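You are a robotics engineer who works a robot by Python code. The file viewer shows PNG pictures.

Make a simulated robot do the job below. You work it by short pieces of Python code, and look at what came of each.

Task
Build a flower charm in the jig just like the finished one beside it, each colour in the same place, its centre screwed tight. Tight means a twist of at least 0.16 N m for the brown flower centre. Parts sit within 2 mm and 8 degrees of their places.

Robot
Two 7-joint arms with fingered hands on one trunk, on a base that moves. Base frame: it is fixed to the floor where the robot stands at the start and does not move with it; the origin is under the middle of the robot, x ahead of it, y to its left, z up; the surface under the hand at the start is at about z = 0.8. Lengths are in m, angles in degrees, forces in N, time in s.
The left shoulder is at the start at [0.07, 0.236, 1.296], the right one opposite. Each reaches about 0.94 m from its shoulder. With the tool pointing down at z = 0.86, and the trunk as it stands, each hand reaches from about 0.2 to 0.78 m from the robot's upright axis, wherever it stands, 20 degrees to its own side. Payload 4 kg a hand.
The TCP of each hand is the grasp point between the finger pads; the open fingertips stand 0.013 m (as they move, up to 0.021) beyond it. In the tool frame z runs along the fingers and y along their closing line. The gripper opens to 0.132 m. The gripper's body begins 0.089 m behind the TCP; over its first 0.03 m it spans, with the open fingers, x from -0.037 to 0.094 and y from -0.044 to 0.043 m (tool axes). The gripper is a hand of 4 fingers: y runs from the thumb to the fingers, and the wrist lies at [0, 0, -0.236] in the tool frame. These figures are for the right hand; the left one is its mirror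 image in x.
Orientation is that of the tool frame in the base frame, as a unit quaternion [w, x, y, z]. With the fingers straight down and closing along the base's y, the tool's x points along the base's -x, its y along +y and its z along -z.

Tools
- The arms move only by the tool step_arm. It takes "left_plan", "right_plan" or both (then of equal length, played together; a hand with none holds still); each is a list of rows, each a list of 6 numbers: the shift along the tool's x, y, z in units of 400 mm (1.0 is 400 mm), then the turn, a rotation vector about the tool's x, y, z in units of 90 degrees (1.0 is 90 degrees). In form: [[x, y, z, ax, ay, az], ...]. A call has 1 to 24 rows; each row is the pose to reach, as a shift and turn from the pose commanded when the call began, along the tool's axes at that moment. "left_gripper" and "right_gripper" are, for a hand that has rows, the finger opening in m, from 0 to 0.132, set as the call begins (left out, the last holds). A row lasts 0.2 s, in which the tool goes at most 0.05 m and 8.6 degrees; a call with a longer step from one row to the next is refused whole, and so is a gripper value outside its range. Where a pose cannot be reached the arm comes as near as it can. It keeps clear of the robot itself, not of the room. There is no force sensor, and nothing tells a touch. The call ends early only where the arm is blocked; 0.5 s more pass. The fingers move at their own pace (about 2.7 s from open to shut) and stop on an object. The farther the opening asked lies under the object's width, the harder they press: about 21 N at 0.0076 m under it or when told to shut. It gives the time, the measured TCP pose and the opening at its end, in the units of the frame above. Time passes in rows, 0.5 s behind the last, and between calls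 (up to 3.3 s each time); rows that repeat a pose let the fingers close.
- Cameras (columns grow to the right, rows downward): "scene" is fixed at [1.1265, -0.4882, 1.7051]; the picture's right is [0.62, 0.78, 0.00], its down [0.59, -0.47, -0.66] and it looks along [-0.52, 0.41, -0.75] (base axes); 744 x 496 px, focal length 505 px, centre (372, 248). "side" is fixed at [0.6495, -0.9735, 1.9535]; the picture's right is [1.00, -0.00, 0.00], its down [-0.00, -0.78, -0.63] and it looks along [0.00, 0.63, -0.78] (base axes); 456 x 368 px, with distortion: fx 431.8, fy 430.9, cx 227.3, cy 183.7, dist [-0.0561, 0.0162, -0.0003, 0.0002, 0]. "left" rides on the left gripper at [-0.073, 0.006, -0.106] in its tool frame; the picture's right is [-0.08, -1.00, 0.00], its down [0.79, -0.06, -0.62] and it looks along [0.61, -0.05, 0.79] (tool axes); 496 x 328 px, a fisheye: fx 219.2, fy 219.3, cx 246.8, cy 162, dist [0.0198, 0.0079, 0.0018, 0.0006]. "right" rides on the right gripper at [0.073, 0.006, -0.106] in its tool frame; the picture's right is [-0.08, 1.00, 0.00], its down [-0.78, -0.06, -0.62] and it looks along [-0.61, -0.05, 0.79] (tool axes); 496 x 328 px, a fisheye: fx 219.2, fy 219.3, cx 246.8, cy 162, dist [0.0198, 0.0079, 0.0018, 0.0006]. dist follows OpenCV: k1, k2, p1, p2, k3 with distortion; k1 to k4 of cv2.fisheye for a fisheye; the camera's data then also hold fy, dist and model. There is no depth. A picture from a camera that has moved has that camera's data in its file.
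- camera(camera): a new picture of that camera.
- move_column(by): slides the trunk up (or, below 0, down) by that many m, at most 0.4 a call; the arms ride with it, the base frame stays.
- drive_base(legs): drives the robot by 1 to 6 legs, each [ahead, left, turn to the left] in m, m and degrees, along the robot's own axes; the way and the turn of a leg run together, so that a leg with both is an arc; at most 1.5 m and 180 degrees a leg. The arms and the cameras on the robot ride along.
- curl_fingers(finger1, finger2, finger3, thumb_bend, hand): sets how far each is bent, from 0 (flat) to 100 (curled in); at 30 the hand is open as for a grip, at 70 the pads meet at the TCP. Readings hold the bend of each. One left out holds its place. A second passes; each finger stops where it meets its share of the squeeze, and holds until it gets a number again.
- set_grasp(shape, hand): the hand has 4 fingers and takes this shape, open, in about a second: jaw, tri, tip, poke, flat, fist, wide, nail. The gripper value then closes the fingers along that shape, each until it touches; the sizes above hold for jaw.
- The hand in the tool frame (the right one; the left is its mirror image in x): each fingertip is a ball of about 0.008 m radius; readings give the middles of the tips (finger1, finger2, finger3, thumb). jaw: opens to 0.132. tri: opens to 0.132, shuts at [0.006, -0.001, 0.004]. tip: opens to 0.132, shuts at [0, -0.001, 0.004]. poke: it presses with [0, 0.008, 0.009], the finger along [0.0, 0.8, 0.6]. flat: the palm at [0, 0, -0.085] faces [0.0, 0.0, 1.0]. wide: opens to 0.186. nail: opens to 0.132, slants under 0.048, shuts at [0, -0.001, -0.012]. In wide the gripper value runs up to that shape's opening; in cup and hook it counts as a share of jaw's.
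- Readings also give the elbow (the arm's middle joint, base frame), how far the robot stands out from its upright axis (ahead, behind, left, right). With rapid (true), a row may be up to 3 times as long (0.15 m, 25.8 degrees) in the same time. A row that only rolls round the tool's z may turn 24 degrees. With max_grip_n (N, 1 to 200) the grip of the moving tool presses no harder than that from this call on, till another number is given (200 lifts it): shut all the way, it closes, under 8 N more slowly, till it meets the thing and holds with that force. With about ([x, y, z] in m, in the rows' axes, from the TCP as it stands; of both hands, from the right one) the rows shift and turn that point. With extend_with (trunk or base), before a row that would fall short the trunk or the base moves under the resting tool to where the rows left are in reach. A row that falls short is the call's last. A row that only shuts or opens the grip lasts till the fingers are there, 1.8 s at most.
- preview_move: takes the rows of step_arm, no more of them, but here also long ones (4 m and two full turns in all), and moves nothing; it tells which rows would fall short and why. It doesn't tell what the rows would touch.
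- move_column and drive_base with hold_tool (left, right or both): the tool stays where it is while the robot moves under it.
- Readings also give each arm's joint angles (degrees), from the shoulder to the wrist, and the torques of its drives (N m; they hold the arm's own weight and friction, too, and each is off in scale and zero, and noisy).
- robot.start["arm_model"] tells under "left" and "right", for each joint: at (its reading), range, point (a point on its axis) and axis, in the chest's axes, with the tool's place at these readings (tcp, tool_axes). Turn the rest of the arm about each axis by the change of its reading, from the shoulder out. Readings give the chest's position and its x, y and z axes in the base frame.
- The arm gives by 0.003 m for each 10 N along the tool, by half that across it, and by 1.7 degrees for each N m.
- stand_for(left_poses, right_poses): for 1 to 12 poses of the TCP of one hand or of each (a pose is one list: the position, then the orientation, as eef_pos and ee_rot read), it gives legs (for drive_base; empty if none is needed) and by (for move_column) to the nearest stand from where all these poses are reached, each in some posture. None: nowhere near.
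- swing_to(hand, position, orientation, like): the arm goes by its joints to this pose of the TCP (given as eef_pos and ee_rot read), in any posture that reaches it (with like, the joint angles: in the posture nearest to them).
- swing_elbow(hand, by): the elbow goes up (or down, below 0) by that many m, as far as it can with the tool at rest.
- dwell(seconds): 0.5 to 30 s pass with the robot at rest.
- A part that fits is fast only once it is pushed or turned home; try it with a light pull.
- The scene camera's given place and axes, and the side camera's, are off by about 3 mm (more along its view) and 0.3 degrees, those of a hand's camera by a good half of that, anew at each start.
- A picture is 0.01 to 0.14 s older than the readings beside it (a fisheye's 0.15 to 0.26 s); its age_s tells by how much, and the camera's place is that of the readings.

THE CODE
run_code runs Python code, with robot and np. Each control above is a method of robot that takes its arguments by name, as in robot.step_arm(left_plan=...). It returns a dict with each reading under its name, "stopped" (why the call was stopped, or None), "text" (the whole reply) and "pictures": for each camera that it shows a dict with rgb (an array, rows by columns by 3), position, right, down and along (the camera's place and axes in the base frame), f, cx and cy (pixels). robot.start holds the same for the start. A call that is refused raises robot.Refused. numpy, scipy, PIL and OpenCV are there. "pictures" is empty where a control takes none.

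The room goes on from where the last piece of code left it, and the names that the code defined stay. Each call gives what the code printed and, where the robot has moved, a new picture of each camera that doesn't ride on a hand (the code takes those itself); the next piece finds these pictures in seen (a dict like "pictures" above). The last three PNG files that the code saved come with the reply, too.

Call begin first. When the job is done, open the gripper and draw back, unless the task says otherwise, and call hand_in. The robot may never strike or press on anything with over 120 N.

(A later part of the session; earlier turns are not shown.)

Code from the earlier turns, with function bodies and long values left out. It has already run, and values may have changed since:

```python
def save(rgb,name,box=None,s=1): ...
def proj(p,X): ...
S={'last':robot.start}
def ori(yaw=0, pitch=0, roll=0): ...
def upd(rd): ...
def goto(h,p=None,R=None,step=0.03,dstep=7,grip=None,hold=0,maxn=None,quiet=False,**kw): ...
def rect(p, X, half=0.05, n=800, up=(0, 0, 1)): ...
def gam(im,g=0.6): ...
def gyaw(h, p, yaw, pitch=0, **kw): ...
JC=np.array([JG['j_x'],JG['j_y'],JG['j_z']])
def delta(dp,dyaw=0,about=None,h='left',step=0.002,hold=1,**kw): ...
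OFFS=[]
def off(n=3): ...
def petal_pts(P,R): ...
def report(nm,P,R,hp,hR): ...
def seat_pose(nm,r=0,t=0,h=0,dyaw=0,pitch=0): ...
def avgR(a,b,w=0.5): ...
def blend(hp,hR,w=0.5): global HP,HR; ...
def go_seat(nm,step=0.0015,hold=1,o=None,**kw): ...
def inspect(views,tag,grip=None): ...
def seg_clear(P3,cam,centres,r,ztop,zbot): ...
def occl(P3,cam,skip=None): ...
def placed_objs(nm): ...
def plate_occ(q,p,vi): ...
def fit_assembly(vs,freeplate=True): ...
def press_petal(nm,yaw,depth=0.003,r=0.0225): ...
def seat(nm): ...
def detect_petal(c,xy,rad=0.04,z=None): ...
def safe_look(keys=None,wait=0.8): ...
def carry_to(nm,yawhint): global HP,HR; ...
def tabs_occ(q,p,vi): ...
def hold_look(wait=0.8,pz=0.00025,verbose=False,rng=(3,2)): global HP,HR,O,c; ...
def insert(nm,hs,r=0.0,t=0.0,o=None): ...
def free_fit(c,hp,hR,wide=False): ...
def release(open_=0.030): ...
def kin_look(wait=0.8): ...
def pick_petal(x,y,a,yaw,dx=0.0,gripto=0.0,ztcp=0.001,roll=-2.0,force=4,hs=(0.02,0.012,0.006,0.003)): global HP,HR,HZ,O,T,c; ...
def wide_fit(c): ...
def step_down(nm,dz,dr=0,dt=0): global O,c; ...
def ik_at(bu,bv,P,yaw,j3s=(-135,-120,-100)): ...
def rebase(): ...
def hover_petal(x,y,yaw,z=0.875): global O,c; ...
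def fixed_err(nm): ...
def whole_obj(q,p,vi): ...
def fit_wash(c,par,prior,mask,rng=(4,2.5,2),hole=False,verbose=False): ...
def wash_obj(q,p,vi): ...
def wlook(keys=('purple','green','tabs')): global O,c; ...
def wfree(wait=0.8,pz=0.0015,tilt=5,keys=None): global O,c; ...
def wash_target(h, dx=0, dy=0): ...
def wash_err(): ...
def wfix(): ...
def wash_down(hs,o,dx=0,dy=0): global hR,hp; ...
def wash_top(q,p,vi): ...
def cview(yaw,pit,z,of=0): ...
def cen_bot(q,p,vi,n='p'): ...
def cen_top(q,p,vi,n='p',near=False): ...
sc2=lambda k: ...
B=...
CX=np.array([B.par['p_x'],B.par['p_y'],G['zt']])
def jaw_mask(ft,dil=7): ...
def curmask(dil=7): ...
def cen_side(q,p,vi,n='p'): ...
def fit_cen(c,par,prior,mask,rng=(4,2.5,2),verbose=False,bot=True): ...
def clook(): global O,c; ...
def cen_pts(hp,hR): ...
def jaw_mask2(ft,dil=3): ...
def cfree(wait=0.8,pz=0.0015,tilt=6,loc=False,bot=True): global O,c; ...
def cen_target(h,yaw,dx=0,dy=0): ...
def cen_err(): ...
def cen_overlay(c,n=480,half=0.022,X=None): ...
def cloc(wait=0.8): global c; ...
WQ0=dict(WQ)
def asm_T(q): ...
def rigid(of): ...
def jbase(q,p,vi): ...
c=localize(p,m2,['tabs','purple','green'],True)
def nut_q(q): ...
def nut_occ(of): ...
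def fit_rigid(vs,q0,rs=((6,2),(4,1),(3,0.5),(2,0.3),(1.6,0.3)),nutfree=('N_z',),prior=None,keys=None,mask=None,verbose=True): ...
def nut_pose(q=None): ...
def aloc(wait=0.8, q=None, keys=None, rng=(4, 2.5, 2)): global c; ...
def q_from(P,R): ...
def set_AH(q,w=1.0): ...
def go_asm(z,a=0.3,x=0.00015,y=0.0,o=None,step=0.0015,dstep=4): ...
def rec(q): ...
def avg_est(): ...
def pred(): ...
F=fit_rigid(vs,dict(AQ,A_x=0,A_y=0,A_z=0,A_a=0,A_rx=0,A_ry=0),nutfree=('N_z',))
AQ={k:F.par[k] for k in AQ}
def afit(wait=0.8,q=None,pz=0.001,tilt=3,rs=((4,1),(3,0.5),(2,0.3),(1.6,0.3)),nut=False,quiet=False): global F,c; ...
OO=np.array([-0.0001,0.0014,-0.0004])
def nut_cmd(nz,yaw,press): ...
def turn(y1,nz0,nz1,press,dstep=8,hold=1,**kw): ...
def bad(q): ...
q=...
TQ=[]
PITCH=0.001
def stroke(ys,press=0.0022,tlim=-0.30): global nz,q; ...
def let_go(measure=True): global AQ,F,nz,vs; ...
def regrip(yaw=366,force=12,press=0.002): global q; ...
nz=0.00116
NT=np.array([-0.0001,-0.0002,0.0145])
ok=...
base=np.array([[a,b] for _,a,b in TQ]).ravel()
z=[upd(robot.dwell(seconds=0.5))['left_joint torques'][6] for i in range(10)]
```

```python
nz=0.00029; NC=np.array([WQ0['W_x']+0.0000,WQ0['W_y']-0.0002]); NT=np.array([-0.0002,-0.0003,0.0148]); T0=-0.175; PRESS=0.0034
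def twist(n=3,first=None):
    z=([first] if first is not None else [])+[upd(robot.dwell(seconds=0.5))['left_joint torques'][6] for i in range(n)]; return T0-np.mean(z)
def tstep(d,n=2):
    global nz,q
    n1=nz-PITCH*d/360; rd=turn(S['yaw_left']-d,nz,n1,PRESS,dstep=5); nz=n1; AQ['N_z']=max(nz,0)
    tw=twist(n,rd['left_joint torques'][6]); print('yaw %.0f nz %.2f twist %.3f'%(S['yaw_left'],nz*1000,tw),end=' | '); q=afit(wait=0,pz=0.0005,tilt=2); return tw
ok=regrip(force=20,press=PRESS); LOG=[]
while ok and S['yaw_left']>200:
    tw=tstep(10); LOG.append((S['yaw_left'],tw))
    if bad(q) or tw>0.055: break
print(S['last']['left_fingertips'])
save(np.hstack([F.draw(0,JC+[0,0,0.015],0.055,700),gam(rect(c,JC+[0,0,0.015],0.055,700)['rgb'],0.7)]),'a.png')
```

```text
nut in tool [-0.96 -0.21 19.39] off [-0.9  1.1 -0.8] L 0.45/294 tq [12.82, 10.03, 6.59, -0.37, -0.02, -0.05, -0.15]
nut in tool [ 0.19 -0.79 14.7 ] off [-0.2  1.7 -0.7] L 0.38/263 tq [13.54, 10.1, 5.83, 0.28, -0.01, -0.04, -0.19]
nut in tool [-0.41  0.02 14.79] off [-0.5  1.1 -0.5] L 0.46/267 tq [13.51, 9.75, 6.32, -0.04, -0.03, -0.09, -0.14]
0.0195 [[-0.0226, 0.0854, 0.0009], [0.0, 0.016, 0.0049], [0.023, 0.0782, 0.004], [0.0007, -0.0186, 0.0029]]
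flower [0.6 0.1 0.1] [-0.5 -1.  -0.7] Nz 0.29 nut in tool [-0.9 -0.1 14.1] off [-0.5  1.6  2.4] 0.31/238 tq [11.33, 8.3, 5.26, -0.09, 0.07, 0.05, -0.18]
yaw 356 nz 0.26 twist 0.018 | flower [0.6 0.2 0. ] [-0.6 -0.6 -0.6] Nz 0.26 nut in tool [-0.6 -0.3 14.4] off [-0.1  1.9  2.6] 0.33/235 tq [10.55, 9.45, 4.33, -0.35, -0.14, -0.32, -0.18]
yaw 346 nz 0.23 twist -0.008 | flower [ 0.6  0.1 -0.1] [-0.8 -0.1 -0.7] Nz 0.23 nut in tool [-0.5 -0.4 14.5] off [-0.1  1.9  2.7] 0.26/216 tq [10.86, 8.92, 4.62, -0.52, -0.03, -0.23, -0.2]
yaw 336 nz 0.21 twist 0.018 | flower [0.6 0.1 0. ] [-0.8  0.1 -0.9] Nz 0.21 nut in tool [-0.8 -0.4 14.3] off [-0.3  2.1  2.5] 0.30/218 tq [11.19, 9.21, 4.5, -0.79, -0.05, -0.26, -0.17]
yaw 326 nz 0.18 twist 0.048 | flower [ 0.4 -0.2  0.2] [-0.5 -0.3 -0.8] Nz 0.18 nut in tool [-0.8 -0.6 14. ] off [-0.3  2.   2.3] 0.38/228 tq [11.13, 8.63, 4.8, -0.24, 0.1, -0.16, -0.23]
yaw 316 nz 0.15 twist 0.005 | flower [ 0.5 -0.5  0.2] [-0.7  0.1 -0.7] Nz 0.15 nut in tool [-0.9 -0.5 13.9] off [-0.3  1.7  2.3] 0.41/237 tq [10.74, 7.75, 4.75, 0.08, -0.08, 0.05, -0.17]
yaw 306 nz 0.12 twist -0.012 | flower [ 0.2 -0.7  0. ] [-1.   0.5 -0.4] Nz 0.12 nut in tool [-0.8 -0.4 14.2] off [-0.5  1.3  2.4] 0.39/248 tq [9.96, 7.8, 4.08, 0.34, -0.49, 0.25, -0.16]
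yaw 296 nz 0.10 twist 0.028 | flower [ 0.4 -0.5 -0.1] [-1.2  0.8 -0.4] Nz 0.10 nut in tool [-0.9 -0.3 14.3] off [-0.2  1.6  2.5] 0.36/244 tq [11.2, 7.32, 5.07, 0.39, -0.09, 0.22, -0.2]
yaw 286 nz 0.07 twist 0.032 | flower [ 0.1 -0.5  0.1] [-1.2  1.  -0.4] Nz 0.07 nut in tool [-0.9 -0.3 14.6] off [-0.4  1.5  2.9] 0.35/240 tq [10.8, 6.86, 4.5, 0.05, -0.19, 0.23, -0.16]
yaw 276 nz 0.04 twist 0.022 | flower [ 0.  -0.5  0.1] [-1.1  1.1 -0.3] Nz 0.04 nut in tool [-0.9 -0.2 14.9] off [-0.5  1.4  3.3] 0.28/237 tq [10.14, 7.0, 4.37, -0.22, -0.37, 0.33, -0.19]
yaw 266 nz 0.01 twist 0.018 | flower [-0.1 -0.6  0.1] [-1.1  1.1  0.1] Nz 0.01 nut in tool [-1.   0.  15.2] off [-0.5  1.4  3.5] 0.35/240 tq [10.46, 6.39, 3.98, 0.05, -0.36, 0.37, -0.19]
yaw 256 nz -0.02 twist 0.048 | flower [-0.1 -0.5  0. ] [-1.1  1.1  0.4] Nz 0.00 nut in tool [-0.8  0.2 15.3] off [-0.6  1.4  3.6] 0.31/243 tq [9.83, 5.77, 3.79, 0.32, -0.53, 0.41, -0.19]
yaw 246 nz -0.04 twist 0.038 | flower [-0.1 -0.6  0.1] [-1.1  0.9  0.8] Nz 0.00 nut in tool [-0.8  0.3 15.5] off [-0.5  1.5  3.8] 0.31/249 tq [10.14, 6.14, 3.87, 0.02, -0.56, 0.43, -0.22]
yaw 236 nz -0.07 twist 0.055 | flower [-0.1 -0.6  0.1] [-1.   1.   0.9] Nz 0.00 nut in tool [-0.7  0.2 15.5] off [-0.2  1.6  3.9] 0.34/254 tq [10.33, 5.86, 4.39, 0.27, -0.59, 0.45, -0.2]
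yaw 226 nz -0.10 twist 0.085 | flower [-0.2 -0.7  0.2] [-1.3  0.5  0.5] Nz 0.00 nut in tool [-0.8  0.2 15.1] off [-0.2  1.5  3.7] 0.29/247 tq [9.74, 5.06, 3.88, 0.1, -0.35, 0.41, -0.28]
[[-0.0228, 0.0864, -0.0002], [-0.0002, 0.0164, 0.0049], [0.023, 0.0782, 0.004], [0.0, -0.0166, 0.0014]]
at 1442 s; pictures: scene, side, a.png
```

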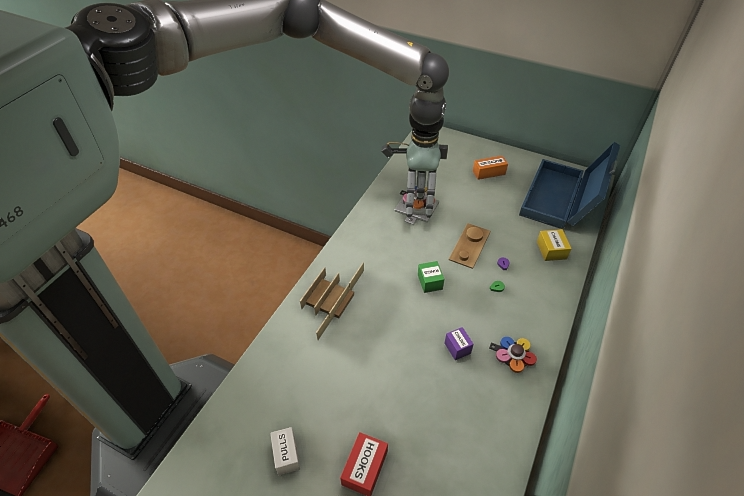

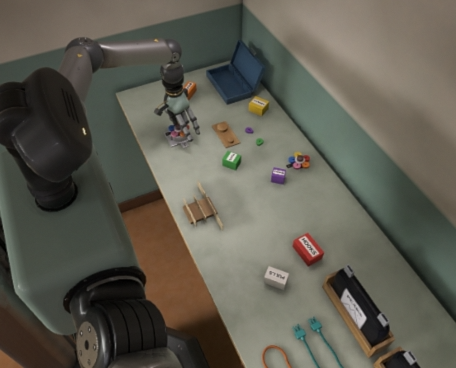

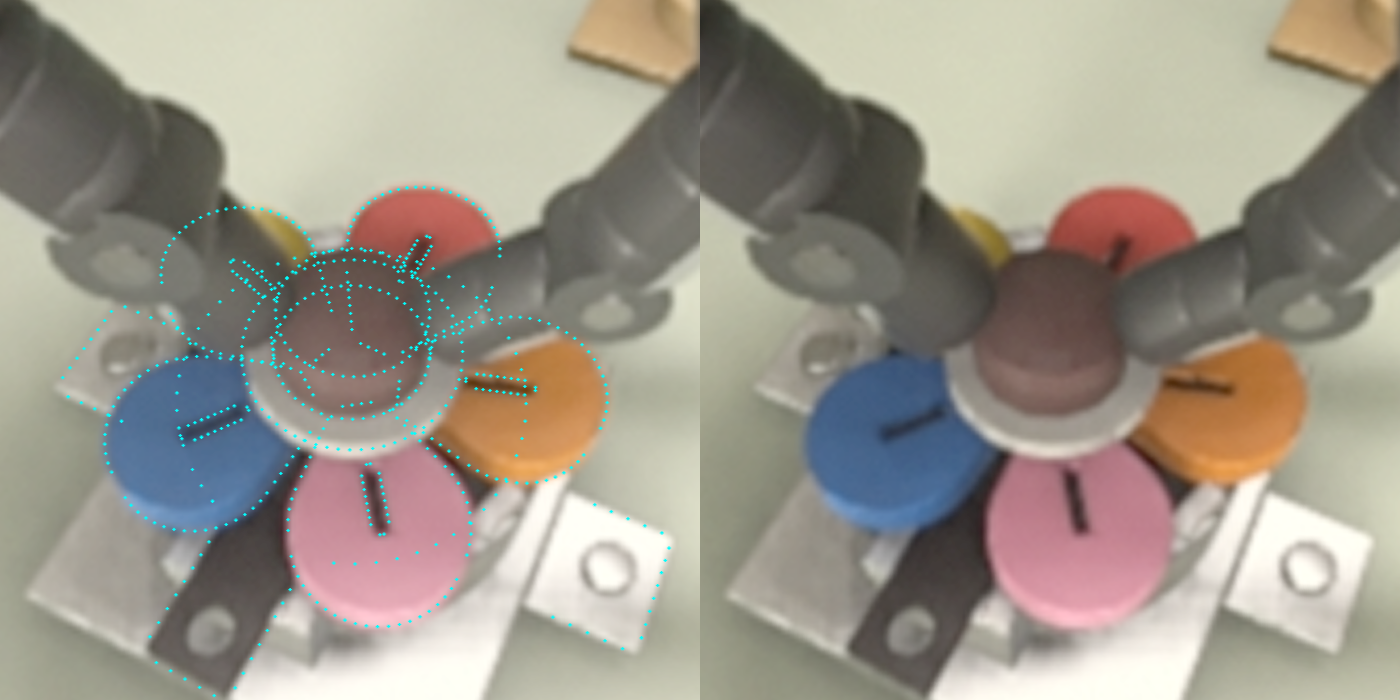

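```python
PRESS=0.0050; PITCH=0.0
T,Rt=nut_cmd(nz,S['yaw_left'],PRESS); goto('left',T,Rt,step=0.001,hold=1,quiet=True); print('twist %.3f'%twist(3),end=' | '); q=afit(wait=0,pz=0.0005,tilt=2)
for i in range(8):
    tw=tstep(5,3); LOG.append((S['yaw_left'],tw))
    if bad(q) or tw>0.19 or c['hp'][2]>0.016: break
print(S['last']['left_fingertips'])
save(np.hstack([F.draw(0,JC+[0,0,0.015],0.055,700),gam(rect(c,JC+[0,0,0.015],0.055,700)['rgb'],0.7)]),'a.png')
```

```text
twist 0.055 | flower [-0.2 -0.6  0.3] [-1.   0.3  0.5] Nz 0.00 nut in tool [-0.9  0.3 14.9] off [-0.3  1.8  5.1] 0.28/251 tq [9.07, 5.7, 2.96, 0.0, -0.41, 0.17, -0.21]
yaw 221 nz -0.10 twist 0.088 | flower [-0.5 -0.6  0.5] [-1.1  0.1  0.2] Nz 0.00 nut in tool [-0.8  0.3 15. ] off [-0.6  1.9  5.4] 0.27/242 tq [9.28, 5.55, 3.14, -0.33, -0.4, 0.09, -0.23]
yaw 216 nz -0.10 twist 0.075 | flower [-0.5 -0.5  0.3] [-1.1  0.1  0.5] Nz 0.00 nut in tool [-1.   0.3 14.6] off [-0.4  2.   4.9] 0.26/246 tq [8.06, 5.22, 2.7, -0.24, -0.37, 0.07, -0.24]
yaw 211 nz -0.10 twist 0.113 | flower [-0.6 -0.7  0.6] [-1.1  0.2  0.5] Nz 0.00 nut in tool [-0.8  0.4 14.8] off [-0.6  1.8  5.2] 0.28/243 tq [7.95, 5.25, 2.19, 0.09, -0.46, 0.07, -0.27]
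yaw 206 nz -0.10 twist 0.112 | flower [-0.8 -0.5  0.5] [-1.3  0.   0.4] Nz 0.00 nut in tool [-0.8  0.3 14.7] off [-0.7  1.9  5.1] 0.27/246 tq [7.49, 4.94, 2.09, -0.08, -0.42, 0.13, -0.23]
yaw 201 nz -0.10 twist 0.098 | flower [-0.6 -0.6  0.7] [-1.3  0.1  0.6] Nz 0.00 nut in tool [-0.8  0.1 14.9] off [-0.3  1.5  5.5] 0.29/247 tq [8.56, 3.74, 2.96, 0.49, -0.28, 0.56, -0.29]
yaw 196 nz -0.10 twist 0.130 | flower [-0.4 -0.6  0.5] [-1.4  0.2  0.7] Nz 0.00 nut in tool [-0.8  0.1 14.9] off [-0.1  1.5  5.4] 0.30/249 tq [8.38, 3.42, 3.11, 0.66, -0.2, 0.6, -0.25]
yaw 191 nz -0.10 twist 0.160 | flower [-0.6 -0.7  0.6] [-1.3  0.3  0.7] Nz 0.00 nut in tool [-0.8  0.1 14.9] off [-0.2  1.2  5.3] 0.35/239 tq [8.28, 4.44, 2.67, -0.14, -0.42, 0.29, -0.32]
yaw 186 nz -0.10 twist 0.158 | flower [-0.4 -0.6  0.7] [-1.2  0.6  0.8] Nz 0.00 nut in tool [-0.8  0.1 14.8] off [0.1 1.2 5.3] 0.27/243 tq [7.85, 4.99, 2.25, -0.06, -0.57, 0.14, -0.32]
[[-0.0228, 0.0864, -0.0002], [-0.0005, 0.016, 0.0047], [0.023, 0.0782, 0.004], [0.0, -0.0166, 0.0014]]
at 1462 s; pictures: scene, side, a.png
```

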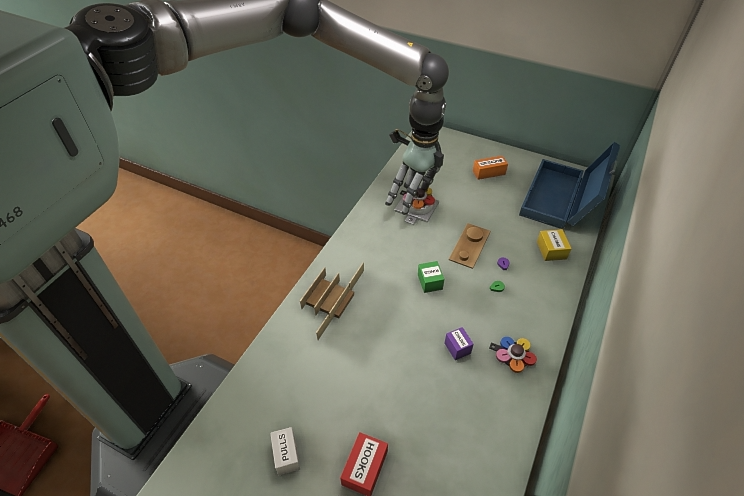

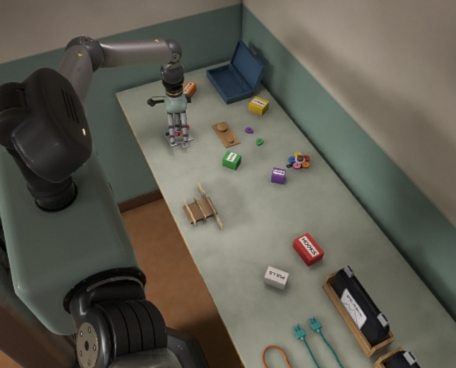

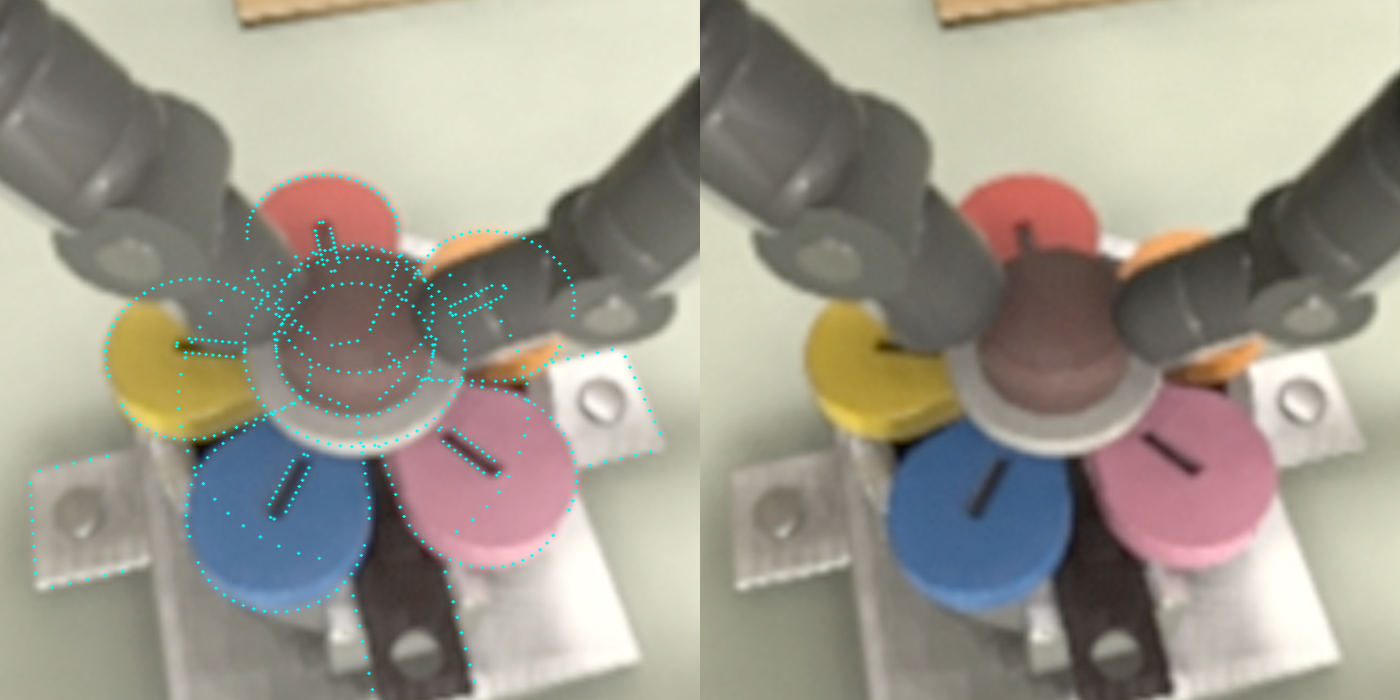

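```python
for i in range(10):
    tw=tstep(5,3); LOG.append((S['yaw_left'],tw))
    if bad(q) or np.mean([t for _,t in LOG[-2:]])>0.225 or c['hp'][2]>0.016: break
print('held twist %.3f'%twist(8)); print(S['last']['left_fingertips'])
L_=np.array([l for l in LOG if l[0]<250]); k=np.polyfit(L_[:,0],L_[:,1],1); print('slope',k[0],'line now',np.polyval(k,S['yaw_left']))
save(np.hstack([F.draw(0,JC+[0,0,0.015],0.055,700),gam(rect(c,JC+[0,0,0.015],0.055,700)['rgb'],0.7)]),'a.png')
```

```text
yaw 181 nz -0.10 twist 0.178 | flower [-0.6 -0.5  0.6] [-1.1  0.5  0.9] Nz 0.00 nut in tool [-1.   0.1 14.7] off [0.2 1.4 5.2] 0.28/244 tq [8.1, 4.59, 2.2, 0.12, -0.53, 0.14, -0.35]
yaw 176 nz -0.10 twist 0.042 | flower [-0.7 -0.4  0.8] [-1.   0.4  0.7] Nz 0.00 nut in tool [-2.2 -0.4 14.6] off [1.2 0.8 5.3] 0.31/255 tq [9.19, 4.98, 2.69, -0.99, -0.57, -0.33, -0.19]
held twist 0.051
[[-0.0231, 0.0818, 0.003], [-0.0007, 0.0151, 0.0043], [0.0233, 0.0823, 0.0018], [0.0004, -0.0173, 0.0014]]
slope -0.0012849743947858474 line now 0.14240368947858487
at 1470 s; pictures: scene, side, a.png
```

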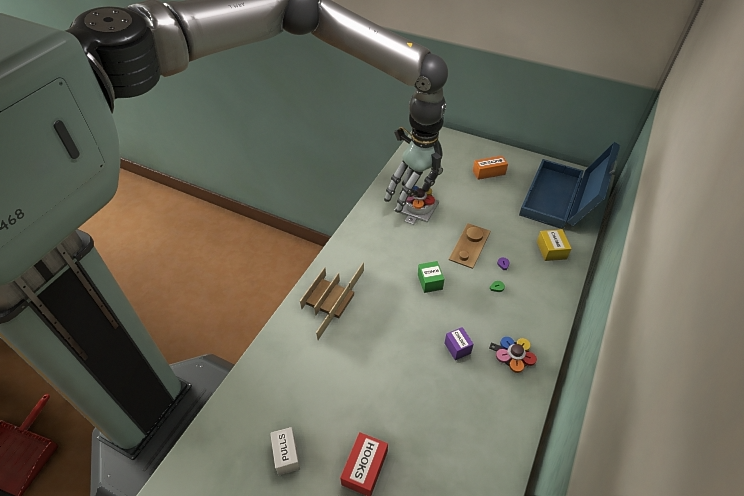

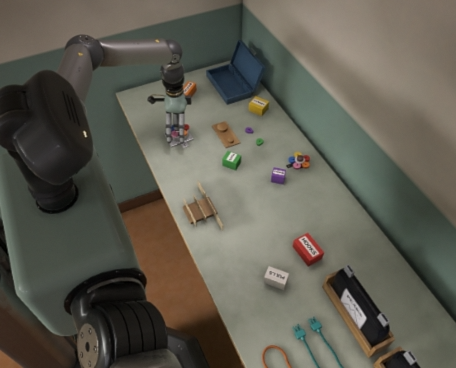

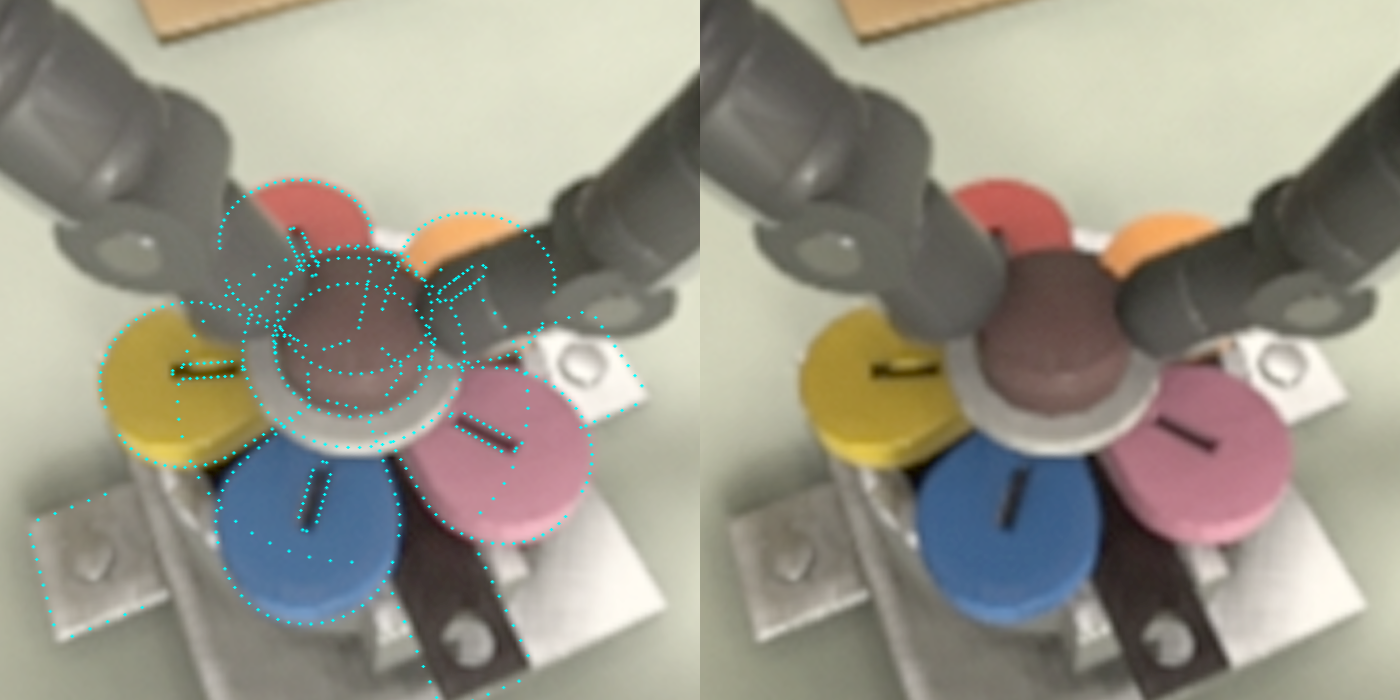

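```python
nz=0.0
T,Rt=nut_cmd(nz,S['yaw_left'],0.003); goto('left',T,Rt,step=0.001,hold=0,quiet=True)
rd=goto('left',grip=0.040,hold=8,quiet=True); print('gap',rd['left_finger_gap'])
delta([0,0,0.014],step=0.004,hold=0)
vs=inspect([(150,0,0.875,0.0),(60,0,0.875,0.0),(150,20,0.885,0.01),(240,0,0.875,0.0),(240,20,0.885,0.01),(330,0,0.875,0.0)],'t1',grip=0.06)
F=fit_rigid(vs,dict(AQ,N_z=0),nutfree=('N_z',),rs=((3,0.7),(2,0.3),(1.6,0.3))); AQ={k:F.par[k] for k in AQ}
def harm(F,names,centre,R=None):
    A=[];E=[]
    for vi,on,ok,uv,nr,_ in F.obs:
        if on not in names: continue
        cc=F.camf(F.par,vi,F.views[vi]); P=F.objs[on](F.par,cc,vi)[0][ok]; r=((uv-proj(cc,P))*nr).sum(1)
        d=P-centre; a=np.arctan2(d[:,1],d[:,0]); r=r-np.polyval(np.polyfit(np.unwrap(np.sort(a))*0+np.arange(len(a)),r,0),np.arange(len(a))); A+=list(a); E+=list(np.clip(r,-0.5,0.5))
    A=np.array(A);E=np.array(E)
    return {n:(round(2*abs((E*np.exp(-1j*n*A)).mean()),3),round(np.degrees(-np.angle((E*np.exp(-1j*n*A)).mean()))/n%(360/n),1)) for n in range(6,21)}
print('table',harm(B,('b','t'),CX)); print('now',harm(F,('nb','nt'),nut_pose()[0]))
save(np.vstack([np.hstack([gam(rect(F.camf(F.par,i,F.views[i]),nut_pose()[0]+[0,0,0.004],0.022,600)['rgb']) for i in r]) for r in ((0,1,2),(3,4,5))]),'a.png')
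```

```text
gap 0.0405
rms 0.33 n 2078 A_x=-0.13(0.07) A_y=-0.35(0.06) A_z=-0.39(0.17) A_a=-0.93(0.04) A_rx=0.06(0.07) A_ry=0.21(0.06) N_z=-0.07(0.05)
table {6: (np.float64(0.018), np.float64(7.9)), 7: (np.float64(0.001), np.float64(22.9)), 8: (np.float64(0.009), np.float64(3.9)), 9: (np.float64(0.017), np.float64(18.6)), 10: (np.float64(0.004), np.float64(34.2)), 11: (np.float64(0.02), np.float64(3.8)), 12: (np.float64(0.009), np.float64(6.4)), 13: (np.float64(0.016), np.float64(7.1)), 14: (np.float64(0.101), np.float64(21.5)), 15: (np.float64(0.006), np.float64(4.5)), 16: (np.float64(0.017), np.float64(6.2)), 17: (np.float64(0.008), np.float64(18.8)), 18: (np.float64(0.011), np.float64(2.0)), 19: (np.float64(0.007), np.float64(1.4)), 20: (np.float64(0.005), np.float64(14.9))}
now {6: (np.float64(0.044), np.float64(52.4)), 7: (np.float64(0.013), np.float64(36.8)), 8: (np.float64(0.022), np.float64(28.0)), 9: (np.float64(0.016), np.float64(16.7)), 10: (np.float64(0.038), np.float64(32.0)), 11: (np.float64(0.004), np.float64(20.9)), 12: (np.float64(0.037), np.float64(18.8)), 13: (np.float64(0.017), np.float64(15.6)), 14: (np.float64(0.084), np.float64(23.5)), 15: (np.float64(0.015), np.float64(23.0)), 16: (np.float64(0.034), np.float64(17.2)), 17: (np.float64(0.01), np.float64(18.1)), 18: (np.float64(0.009), np.float64(2.6)), 19: (np.float64(0.029), np.float64(10.9)), 20: (np.float64(0.019), np.float64(15.2))}
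at 1498 s; pictures: scene, side, a.png
```

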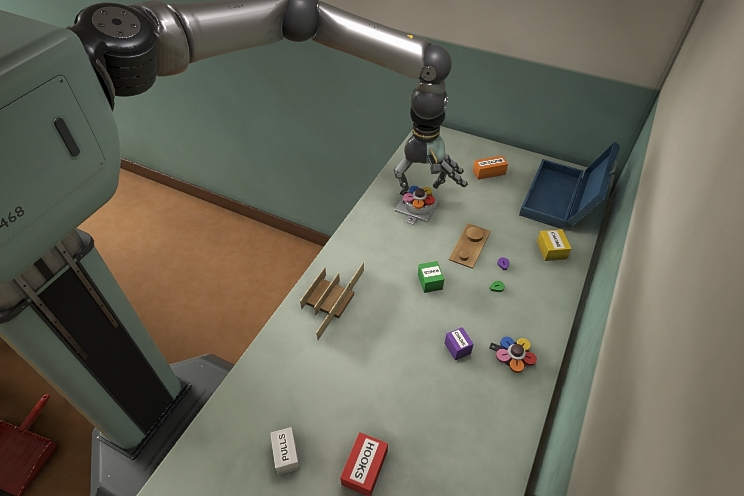

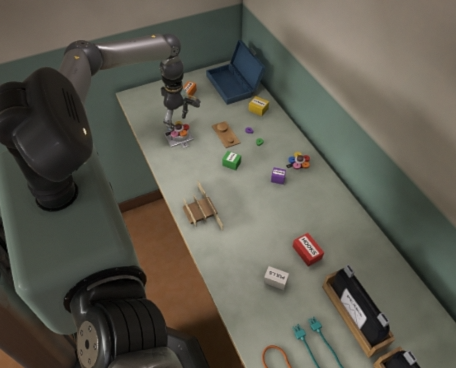

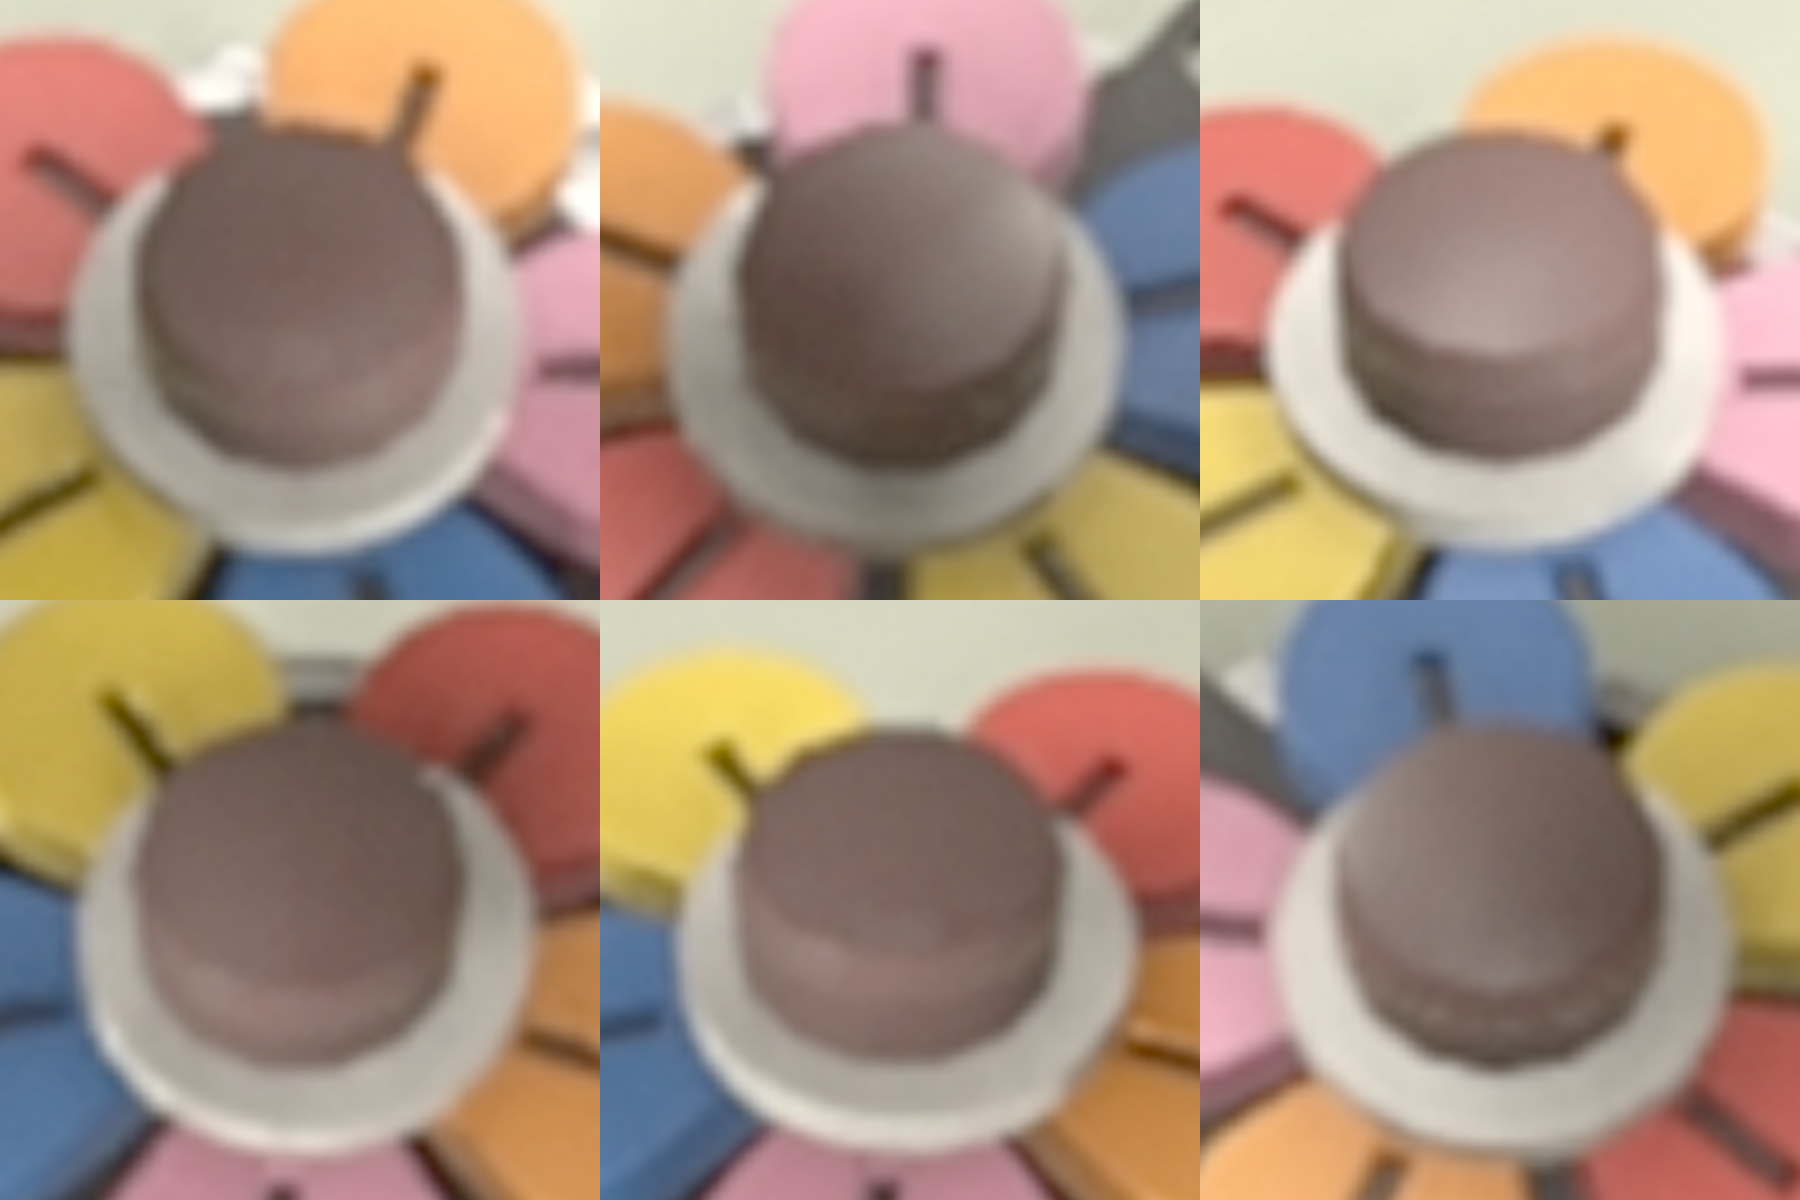

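```python
PH1=23.5; ROLL=-3.5; GY=276
def nut_cmd(nz,yaw,press):
    Rt=ori(yaw,0,ROLL); return np.array([NC[0],NC[1],WQ0['W_z']+nz-press])-Rt.apply(NT)-OO,Rt
Rt=ori(GY,0,ROLL); NT=np.array([0.0003,-0.0001,0.0035])+Rt.inv().apply([0,0,-0.0104]); print(NT)
AQ.update(A_z=0.0,A_rx=0,A_ry=0,N_z=0.0); Pn,_=nut_pose(); NC=Pn[:2].copy()
gyaw('left',(JC[0],JC[1],0.88),GY,dstep=8,quiet=True,grip=0.036); OFFS.clear()
goto('left',Pn-Rt.apply(NT)+[0,0,0.005]-OO,Rt,step=0.005,hold=1,quiet=True); hp=aloc()
cmd=Pn-Rt.apply(NT)-0.5*(OO+off(1))
for i in range(10):
    goto('left',cmd,Rt,step=0.002,hold=1,quiet=True); hp=aloc(); e=hp-NT
    if abs(e[0])<0.00025 and abs(e[1])<0.0005 and abs(e[2])<0.0004: break
    cmd=cmd+Rt.apply(e)*0.6+np.random.randn(3)*0.0001
OO=off(3); print('OO',OO*1000)
z=[upd(robot.dwell(seconds=0.5))['left_joint torques'][6] for i in range(12)]; T0=np.mean(z); print('idle',T0)
goto('left',grip=0.0,maxn=8,hold=8,quiet=True)
T,Rt=nut_cmd(0,GY,0.0015); goto('left',T,Rt,step=0.001,hold=1,quiet=True); q=afit(pz=0.0005,tilt=2)
rd=goto('left',grip=0.0,maxn=22,hold=4,quiet=True); print(rd['left_finger_gap'],rd['left_fingertips'])
PRESS=0.0042; T,Rt=nut_cmd(0,GY,PRESS); goto('left',T,Rt,step=0.001,hold=1,quiet=True); q=afit(pz=0.0005,tilt=2); print('twist %.3f'%twist(3),S['last']['left_fingertips'])
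save(np.hstack([F.draw(0,JC+[0,0,0.015],0.055,700),gam(rect(c,JC+[0,0,0.018],0.035,700)['rgb'],0.6)]),'a.png')
```

```text
[ 0.0003 -0.0007  0.0139]
nut in tool [ 0.86 -0.83 20.22] off [-0.3  0.9  0.9] L 0.41/275 tq [12.67, 9.43, 6.09, -0.26, 0.1, 0.02, -0.19]
nut in tool [ 0.41 -0.13 14.09] off [-0.8  1.   0.4] L 0.41/268 tq [12.62, 9.93, 6.79, -0.03, 0.06, 0.07, -0.14]
nut in tool [-0.08 -0.81 13.34] off [-0.6  1.5 -0.2] L 0.40/269 tq [12.76, 10.24, 6.35, 0.09, 0.08, 0.08, -0.17]
nut in tool [ 0.44 -1.39 13.76] off [-0.1  1.3 -0.1] L 0.43/267 tq [12.62, 9.52, 6.53, -0.35, 0.06, 0.06, -0.15]
nut in tool [ 0.52 -0.04 13.88] off [-1.1  1.1 -0. ] L 0.38/264 tq [12.77, 9.39, 6.37, -0.4, 0.05, -0.01, -0.2]
nut in tool [ 0.11 -1.07 14.02] off [-0.6  1.4  0.2] L 0.44/268 tq [12.71, 10.0, 6.48, -0.3, 0.1, 0.06, -0.2]
OO [-0.6099  1.2864  0.0344]
idle -0.16999999999999996
flower [ 0.2 -0.4 -0.1] [-0.1  0.9 -0.2] Nz 0.00 nut in tool [-0.  -1.  13.2] off [-0.1  1.4  0.8] 0.29/238 tq [11.65, 8.74, 5.64, -0.09, 0.13, 0.15, -0.16]
0.0204 [[-0.0234, 0.0781, 0.0035], [-0.0005, 0.0166, 0.005], [0.023, 0.0772, 0.0029], [-0.0004, -0.0186, 0.0027]]
flower [ 0.2 -0.5 -0.1] [-0.   1.  -0.2] Nz 0.00 nut in tool [ 0.2 -0.5 13.3] off [-0.5  1.   3.5] 0.26/236 tq [9.49, 7.45, 4.35, 0.31, -0.11, 0.41, -0.09]
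twist -0.053 [[-0.0234, 0.0781, 0.0035], [0.0001, 0.0168, 0.0054], [0.023, 0.0772, 0.0029], [0.0002, -0.0182, 0.0015]]
at 1523 s; pictures: scene, side, a.png
```

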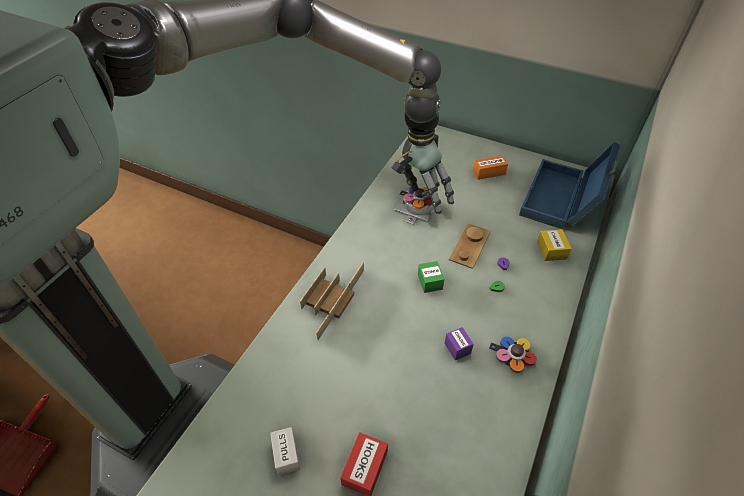

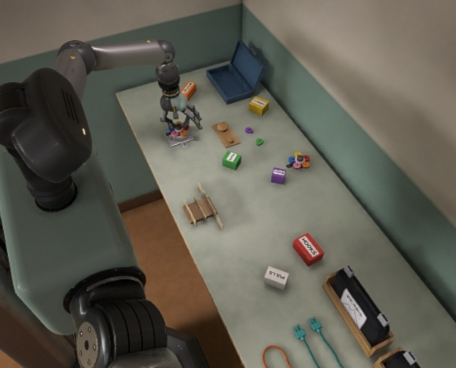

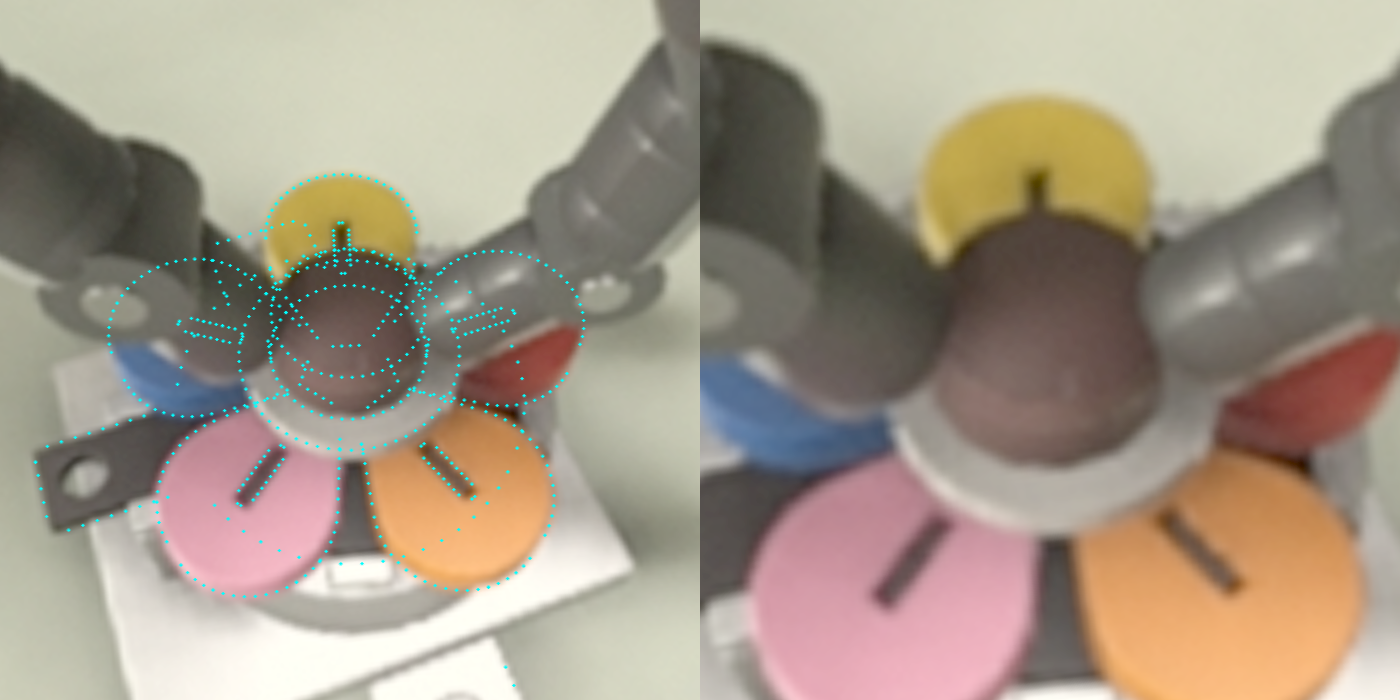

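```python
LOG2=[]
for i in range(8):
    tw=tstep(3,2); LOG2.append((S['yaw_left'],tw))
    if bad(q) or tw>0.25 or c['hp'][2]>0.0152 or (len(LOG2)>2 and tw<LOG2[-2][1]-0.07): break
print(S['last']['left_fingertips'])
save(np.hstack([F.draw(0,JC+[0,0,0.015],0.055,700),gam(rect(c,JC+[0,0,0.018],0.035,700)['rgb'],0.6)]),'a.png')
```

```text
yaw 273 nz 0.00 twist 0.037 | flower [ 0.5 -0.6 -0.1] [-0.2  1.  -0.3] Nz 0.00 nut in tool [ 0.1 -0.5 13.3] off [-0.4  1.   3.5] 0.28/238 tq [9.51, 6.44, 4.71, 0.39, 0.23, 0.3, -0.22]
yaw 270 nz 0.00 twist 0.043 | flower [ 0.7 -0.6  0. ] [-1.7  1.  -0.2] Nz 0.00 nut in tool [ 0.1 -0.4 13.3] off [-0.2  0.9  3.7] 0.30/236 tq [9.01, 6.18, 3.98, 0.34, 0.04, 0.37, -0.18]
yaw 267 nz 0.00 twist 0.100 | flower [ 0.8 -0.7 -0.1] [-1.9  1.  -0.1] Nz 0.00 nut in tool [ 0.3 -0.5 13.6] off [0.1 0.8 3.9] 0.25/235 tq [9.02, 6.78, 3.98, 0.55, -0.2, 0.48, -0.25]
yaw 264 nz 0.00 twist 0.160 | flower [ 0.9 -0.6  0. ] [-1.9  0.9 -0.3] Nz 0.00 nut in tool [-0.1 -0.5 13.7] off [0.2 1.2 4.1] 0.28/240 tq [9.65, 7.78, 4.57, -0.54, 0.2, -0.16, -0.33]
yaw 261 nz 0.00 twist 0.190 | flower [ 0.8 -0.5  0. ] [-1.9  1.   0.1] Nz 0.00 nut in tool [ 0.1 -0.4 13.8] off [0.  1.1 4.1] 0.32/246 tq [9.62, 7.81, 4.01, -0.03, -0.11, 0.02, -0.38]
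yaw 258 nz 0.00 twist 0.167 | flower [ 0.9 -0.6 -0.2] [-2.   0.9  0.2] Nz 0.00 nut in tool [ 0.1 -0.5 13.7] off [0.2 1.  3.8] 0.35/241 tq [9.87, 6.42, 4.44, 0.52, -0.02, 0.35, -0.31]
yaw 255 nz 0.00 twist 0.197 | flower [ 0.8 -0.5  0. ] [-1.9  1.   0.1] Nz 0.00 nut in tool [ 0.3 -0.4 13.8] off [-0.   1.   4.2] 0.33/238 tq [9.2, 7.02, 3.9, 0.33, -0.22, 0.3, -0.36]
yaw 252 nz 0.00 twist 0.213 | flower [ 0.7 -0.5 -0.1] [-1.7  1.   0.5] Nz 0.00 nut in tool [ 0.1 -0.4 14. ] off [-0.   1.2  4.3] 0.31/240 tq [10.3, 7.23, 4.83, -0.35, 0.17, -0.04, -0.39]
[[-0.0234, 0.0781, 0.0035], [0.0, 0.0158, 0.0053], [0.0238, 0.0761, 0.004], [0.0002, -0.0182, 0.0015]]
at 1536 s; pictures: scene, side, a.png
```

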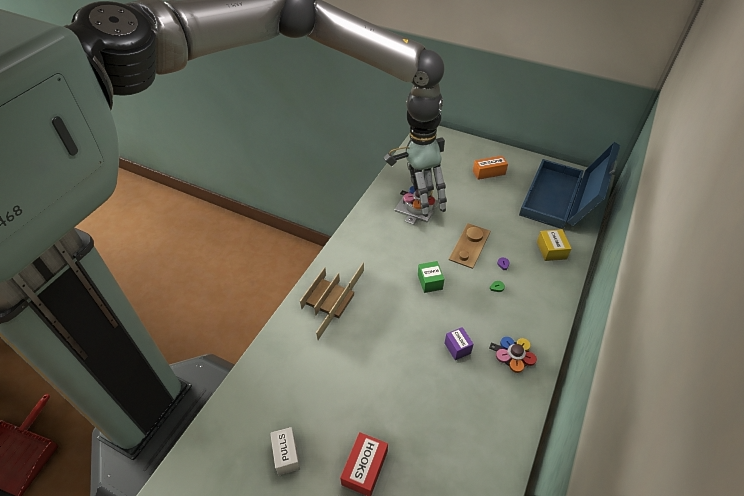

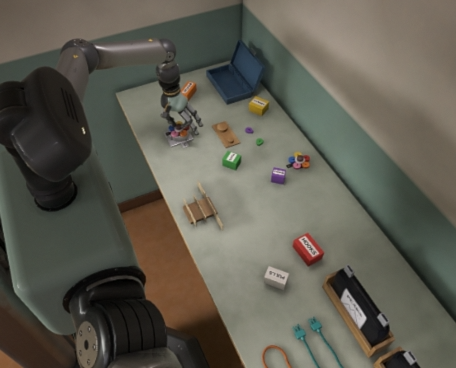

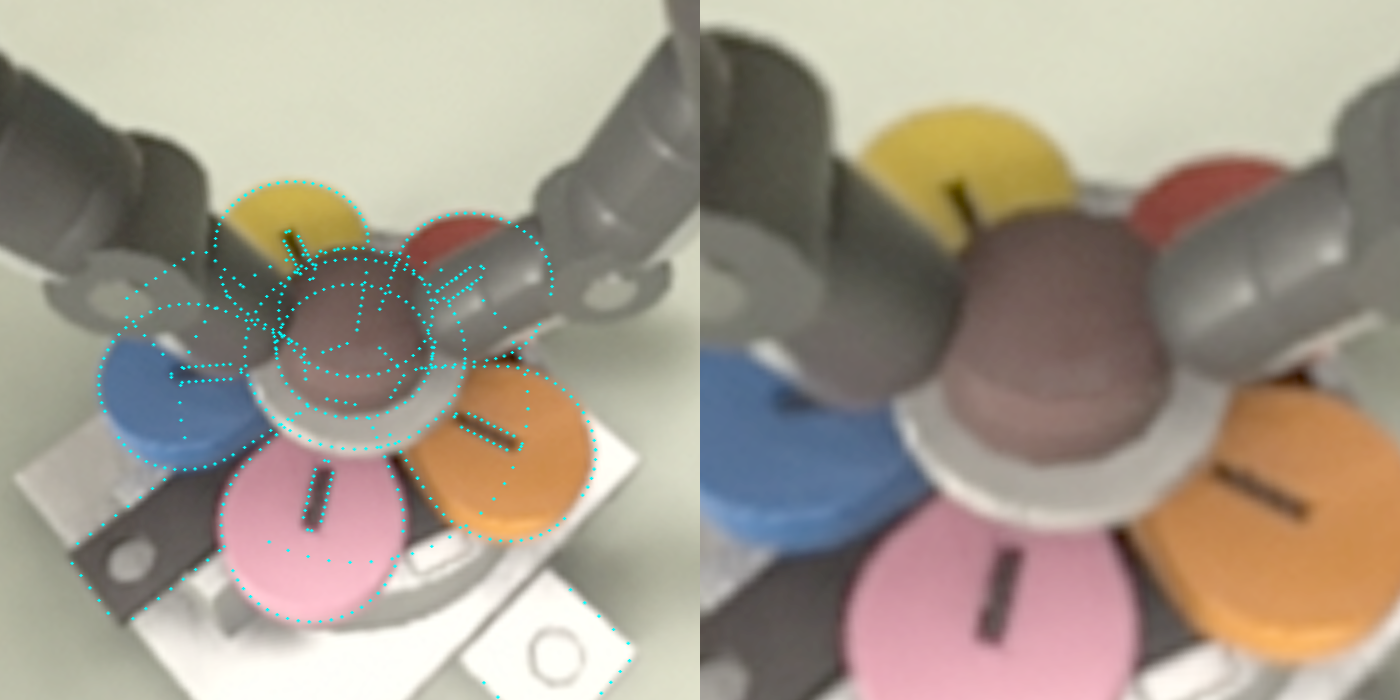

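```python
for i in range(5):
    tw=tstep(3,3); LOG2.append((S['yaw_left'],tw))
    if bad(q) or np.mean([t for _,t in LOG2[-2:]])>0.235 or c['hp'][2]>0.0152 or tw<LOG2[-2][1]-0.07: break
print('held twist %.3f'%twist(8)); print(S['last']['left_fingertips'])
save(np.hstack([F.draw(0,JC+[0,0,0.015],0.055,700),gam(rect(c,JC+[0,0,0.018],0.035,700)['rgb'],0.6)]),'a.png')
```

```text
yaw 249 nz 0.00 twist 0.215 | flower [ 0.7 -0.5 -0. ] [-1.9  1.   0.6] Nz 0.00 nut in tool [ 0.2 -0.4 13.9] off [-0.   1.2  4.2] 0.35/243 tq [9.66, 7.13, 3.96, -0.14, -0.2, 0.04, -0.35]
yaw 246 nz 0.00 twist 0.233 | flower [ 0.8 -0.6 -0.1] [-2.   0.8  0.6] Nz 0.00 nut in tool [ 0.3 -0.4 13.9] off [0.1 0.9 4.2] 0.29/247 tq [9.72, 6.22, 4.23, 0.55, -0.2, 0.38, -0.42]
yaw 243 nz 0.00 twist 0.180 | flower [ 0.8 -0.5 -0.2] [-2.1  0.8  0.3] Nz 0.00 nut in tool [ 0.5 -0.4 14. ] off [-0.1  0.9  4.2] 0.33/249 tq [9.38, 6.73, 3.81, 0.37, -0.4, 0.31, -0.34]
yaw 240 nz 0.00 twist 0.240 | flower [ 0.7 -0.5  0.1] [-2.   0.7  0.3] Nz 0.00 nut in tool [ 0.4 -0.4 14. ] off [-0.1  1.   4.4] 0.28/252 tq [9.71, 6.42, 4.03, 0.24, -0.17, 0.27, -0.41]
yaw 237 nz 0.00 twist 0.228 | flower [ 0.7 -0.5  0.4] [-2.1  0.5  0.1] Nz 0.00 nut in tool [ 0.2 -0.5 13.9] off [0.1 1.3 4.7] 0.29/253 tq [10.62, 5.95, 4.71, 0.27, 0.31, 0.19, -0.38]
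held twist 0.224
[[-0.0234, 0.0781, 0.0035], [0.0006, 0.0161, 0.0038], [0.0238, 0.0761, 0.004], [0.0002, -0.0182, 0.0015]]
at 1550 s; pictures: scene, side, a.png
```

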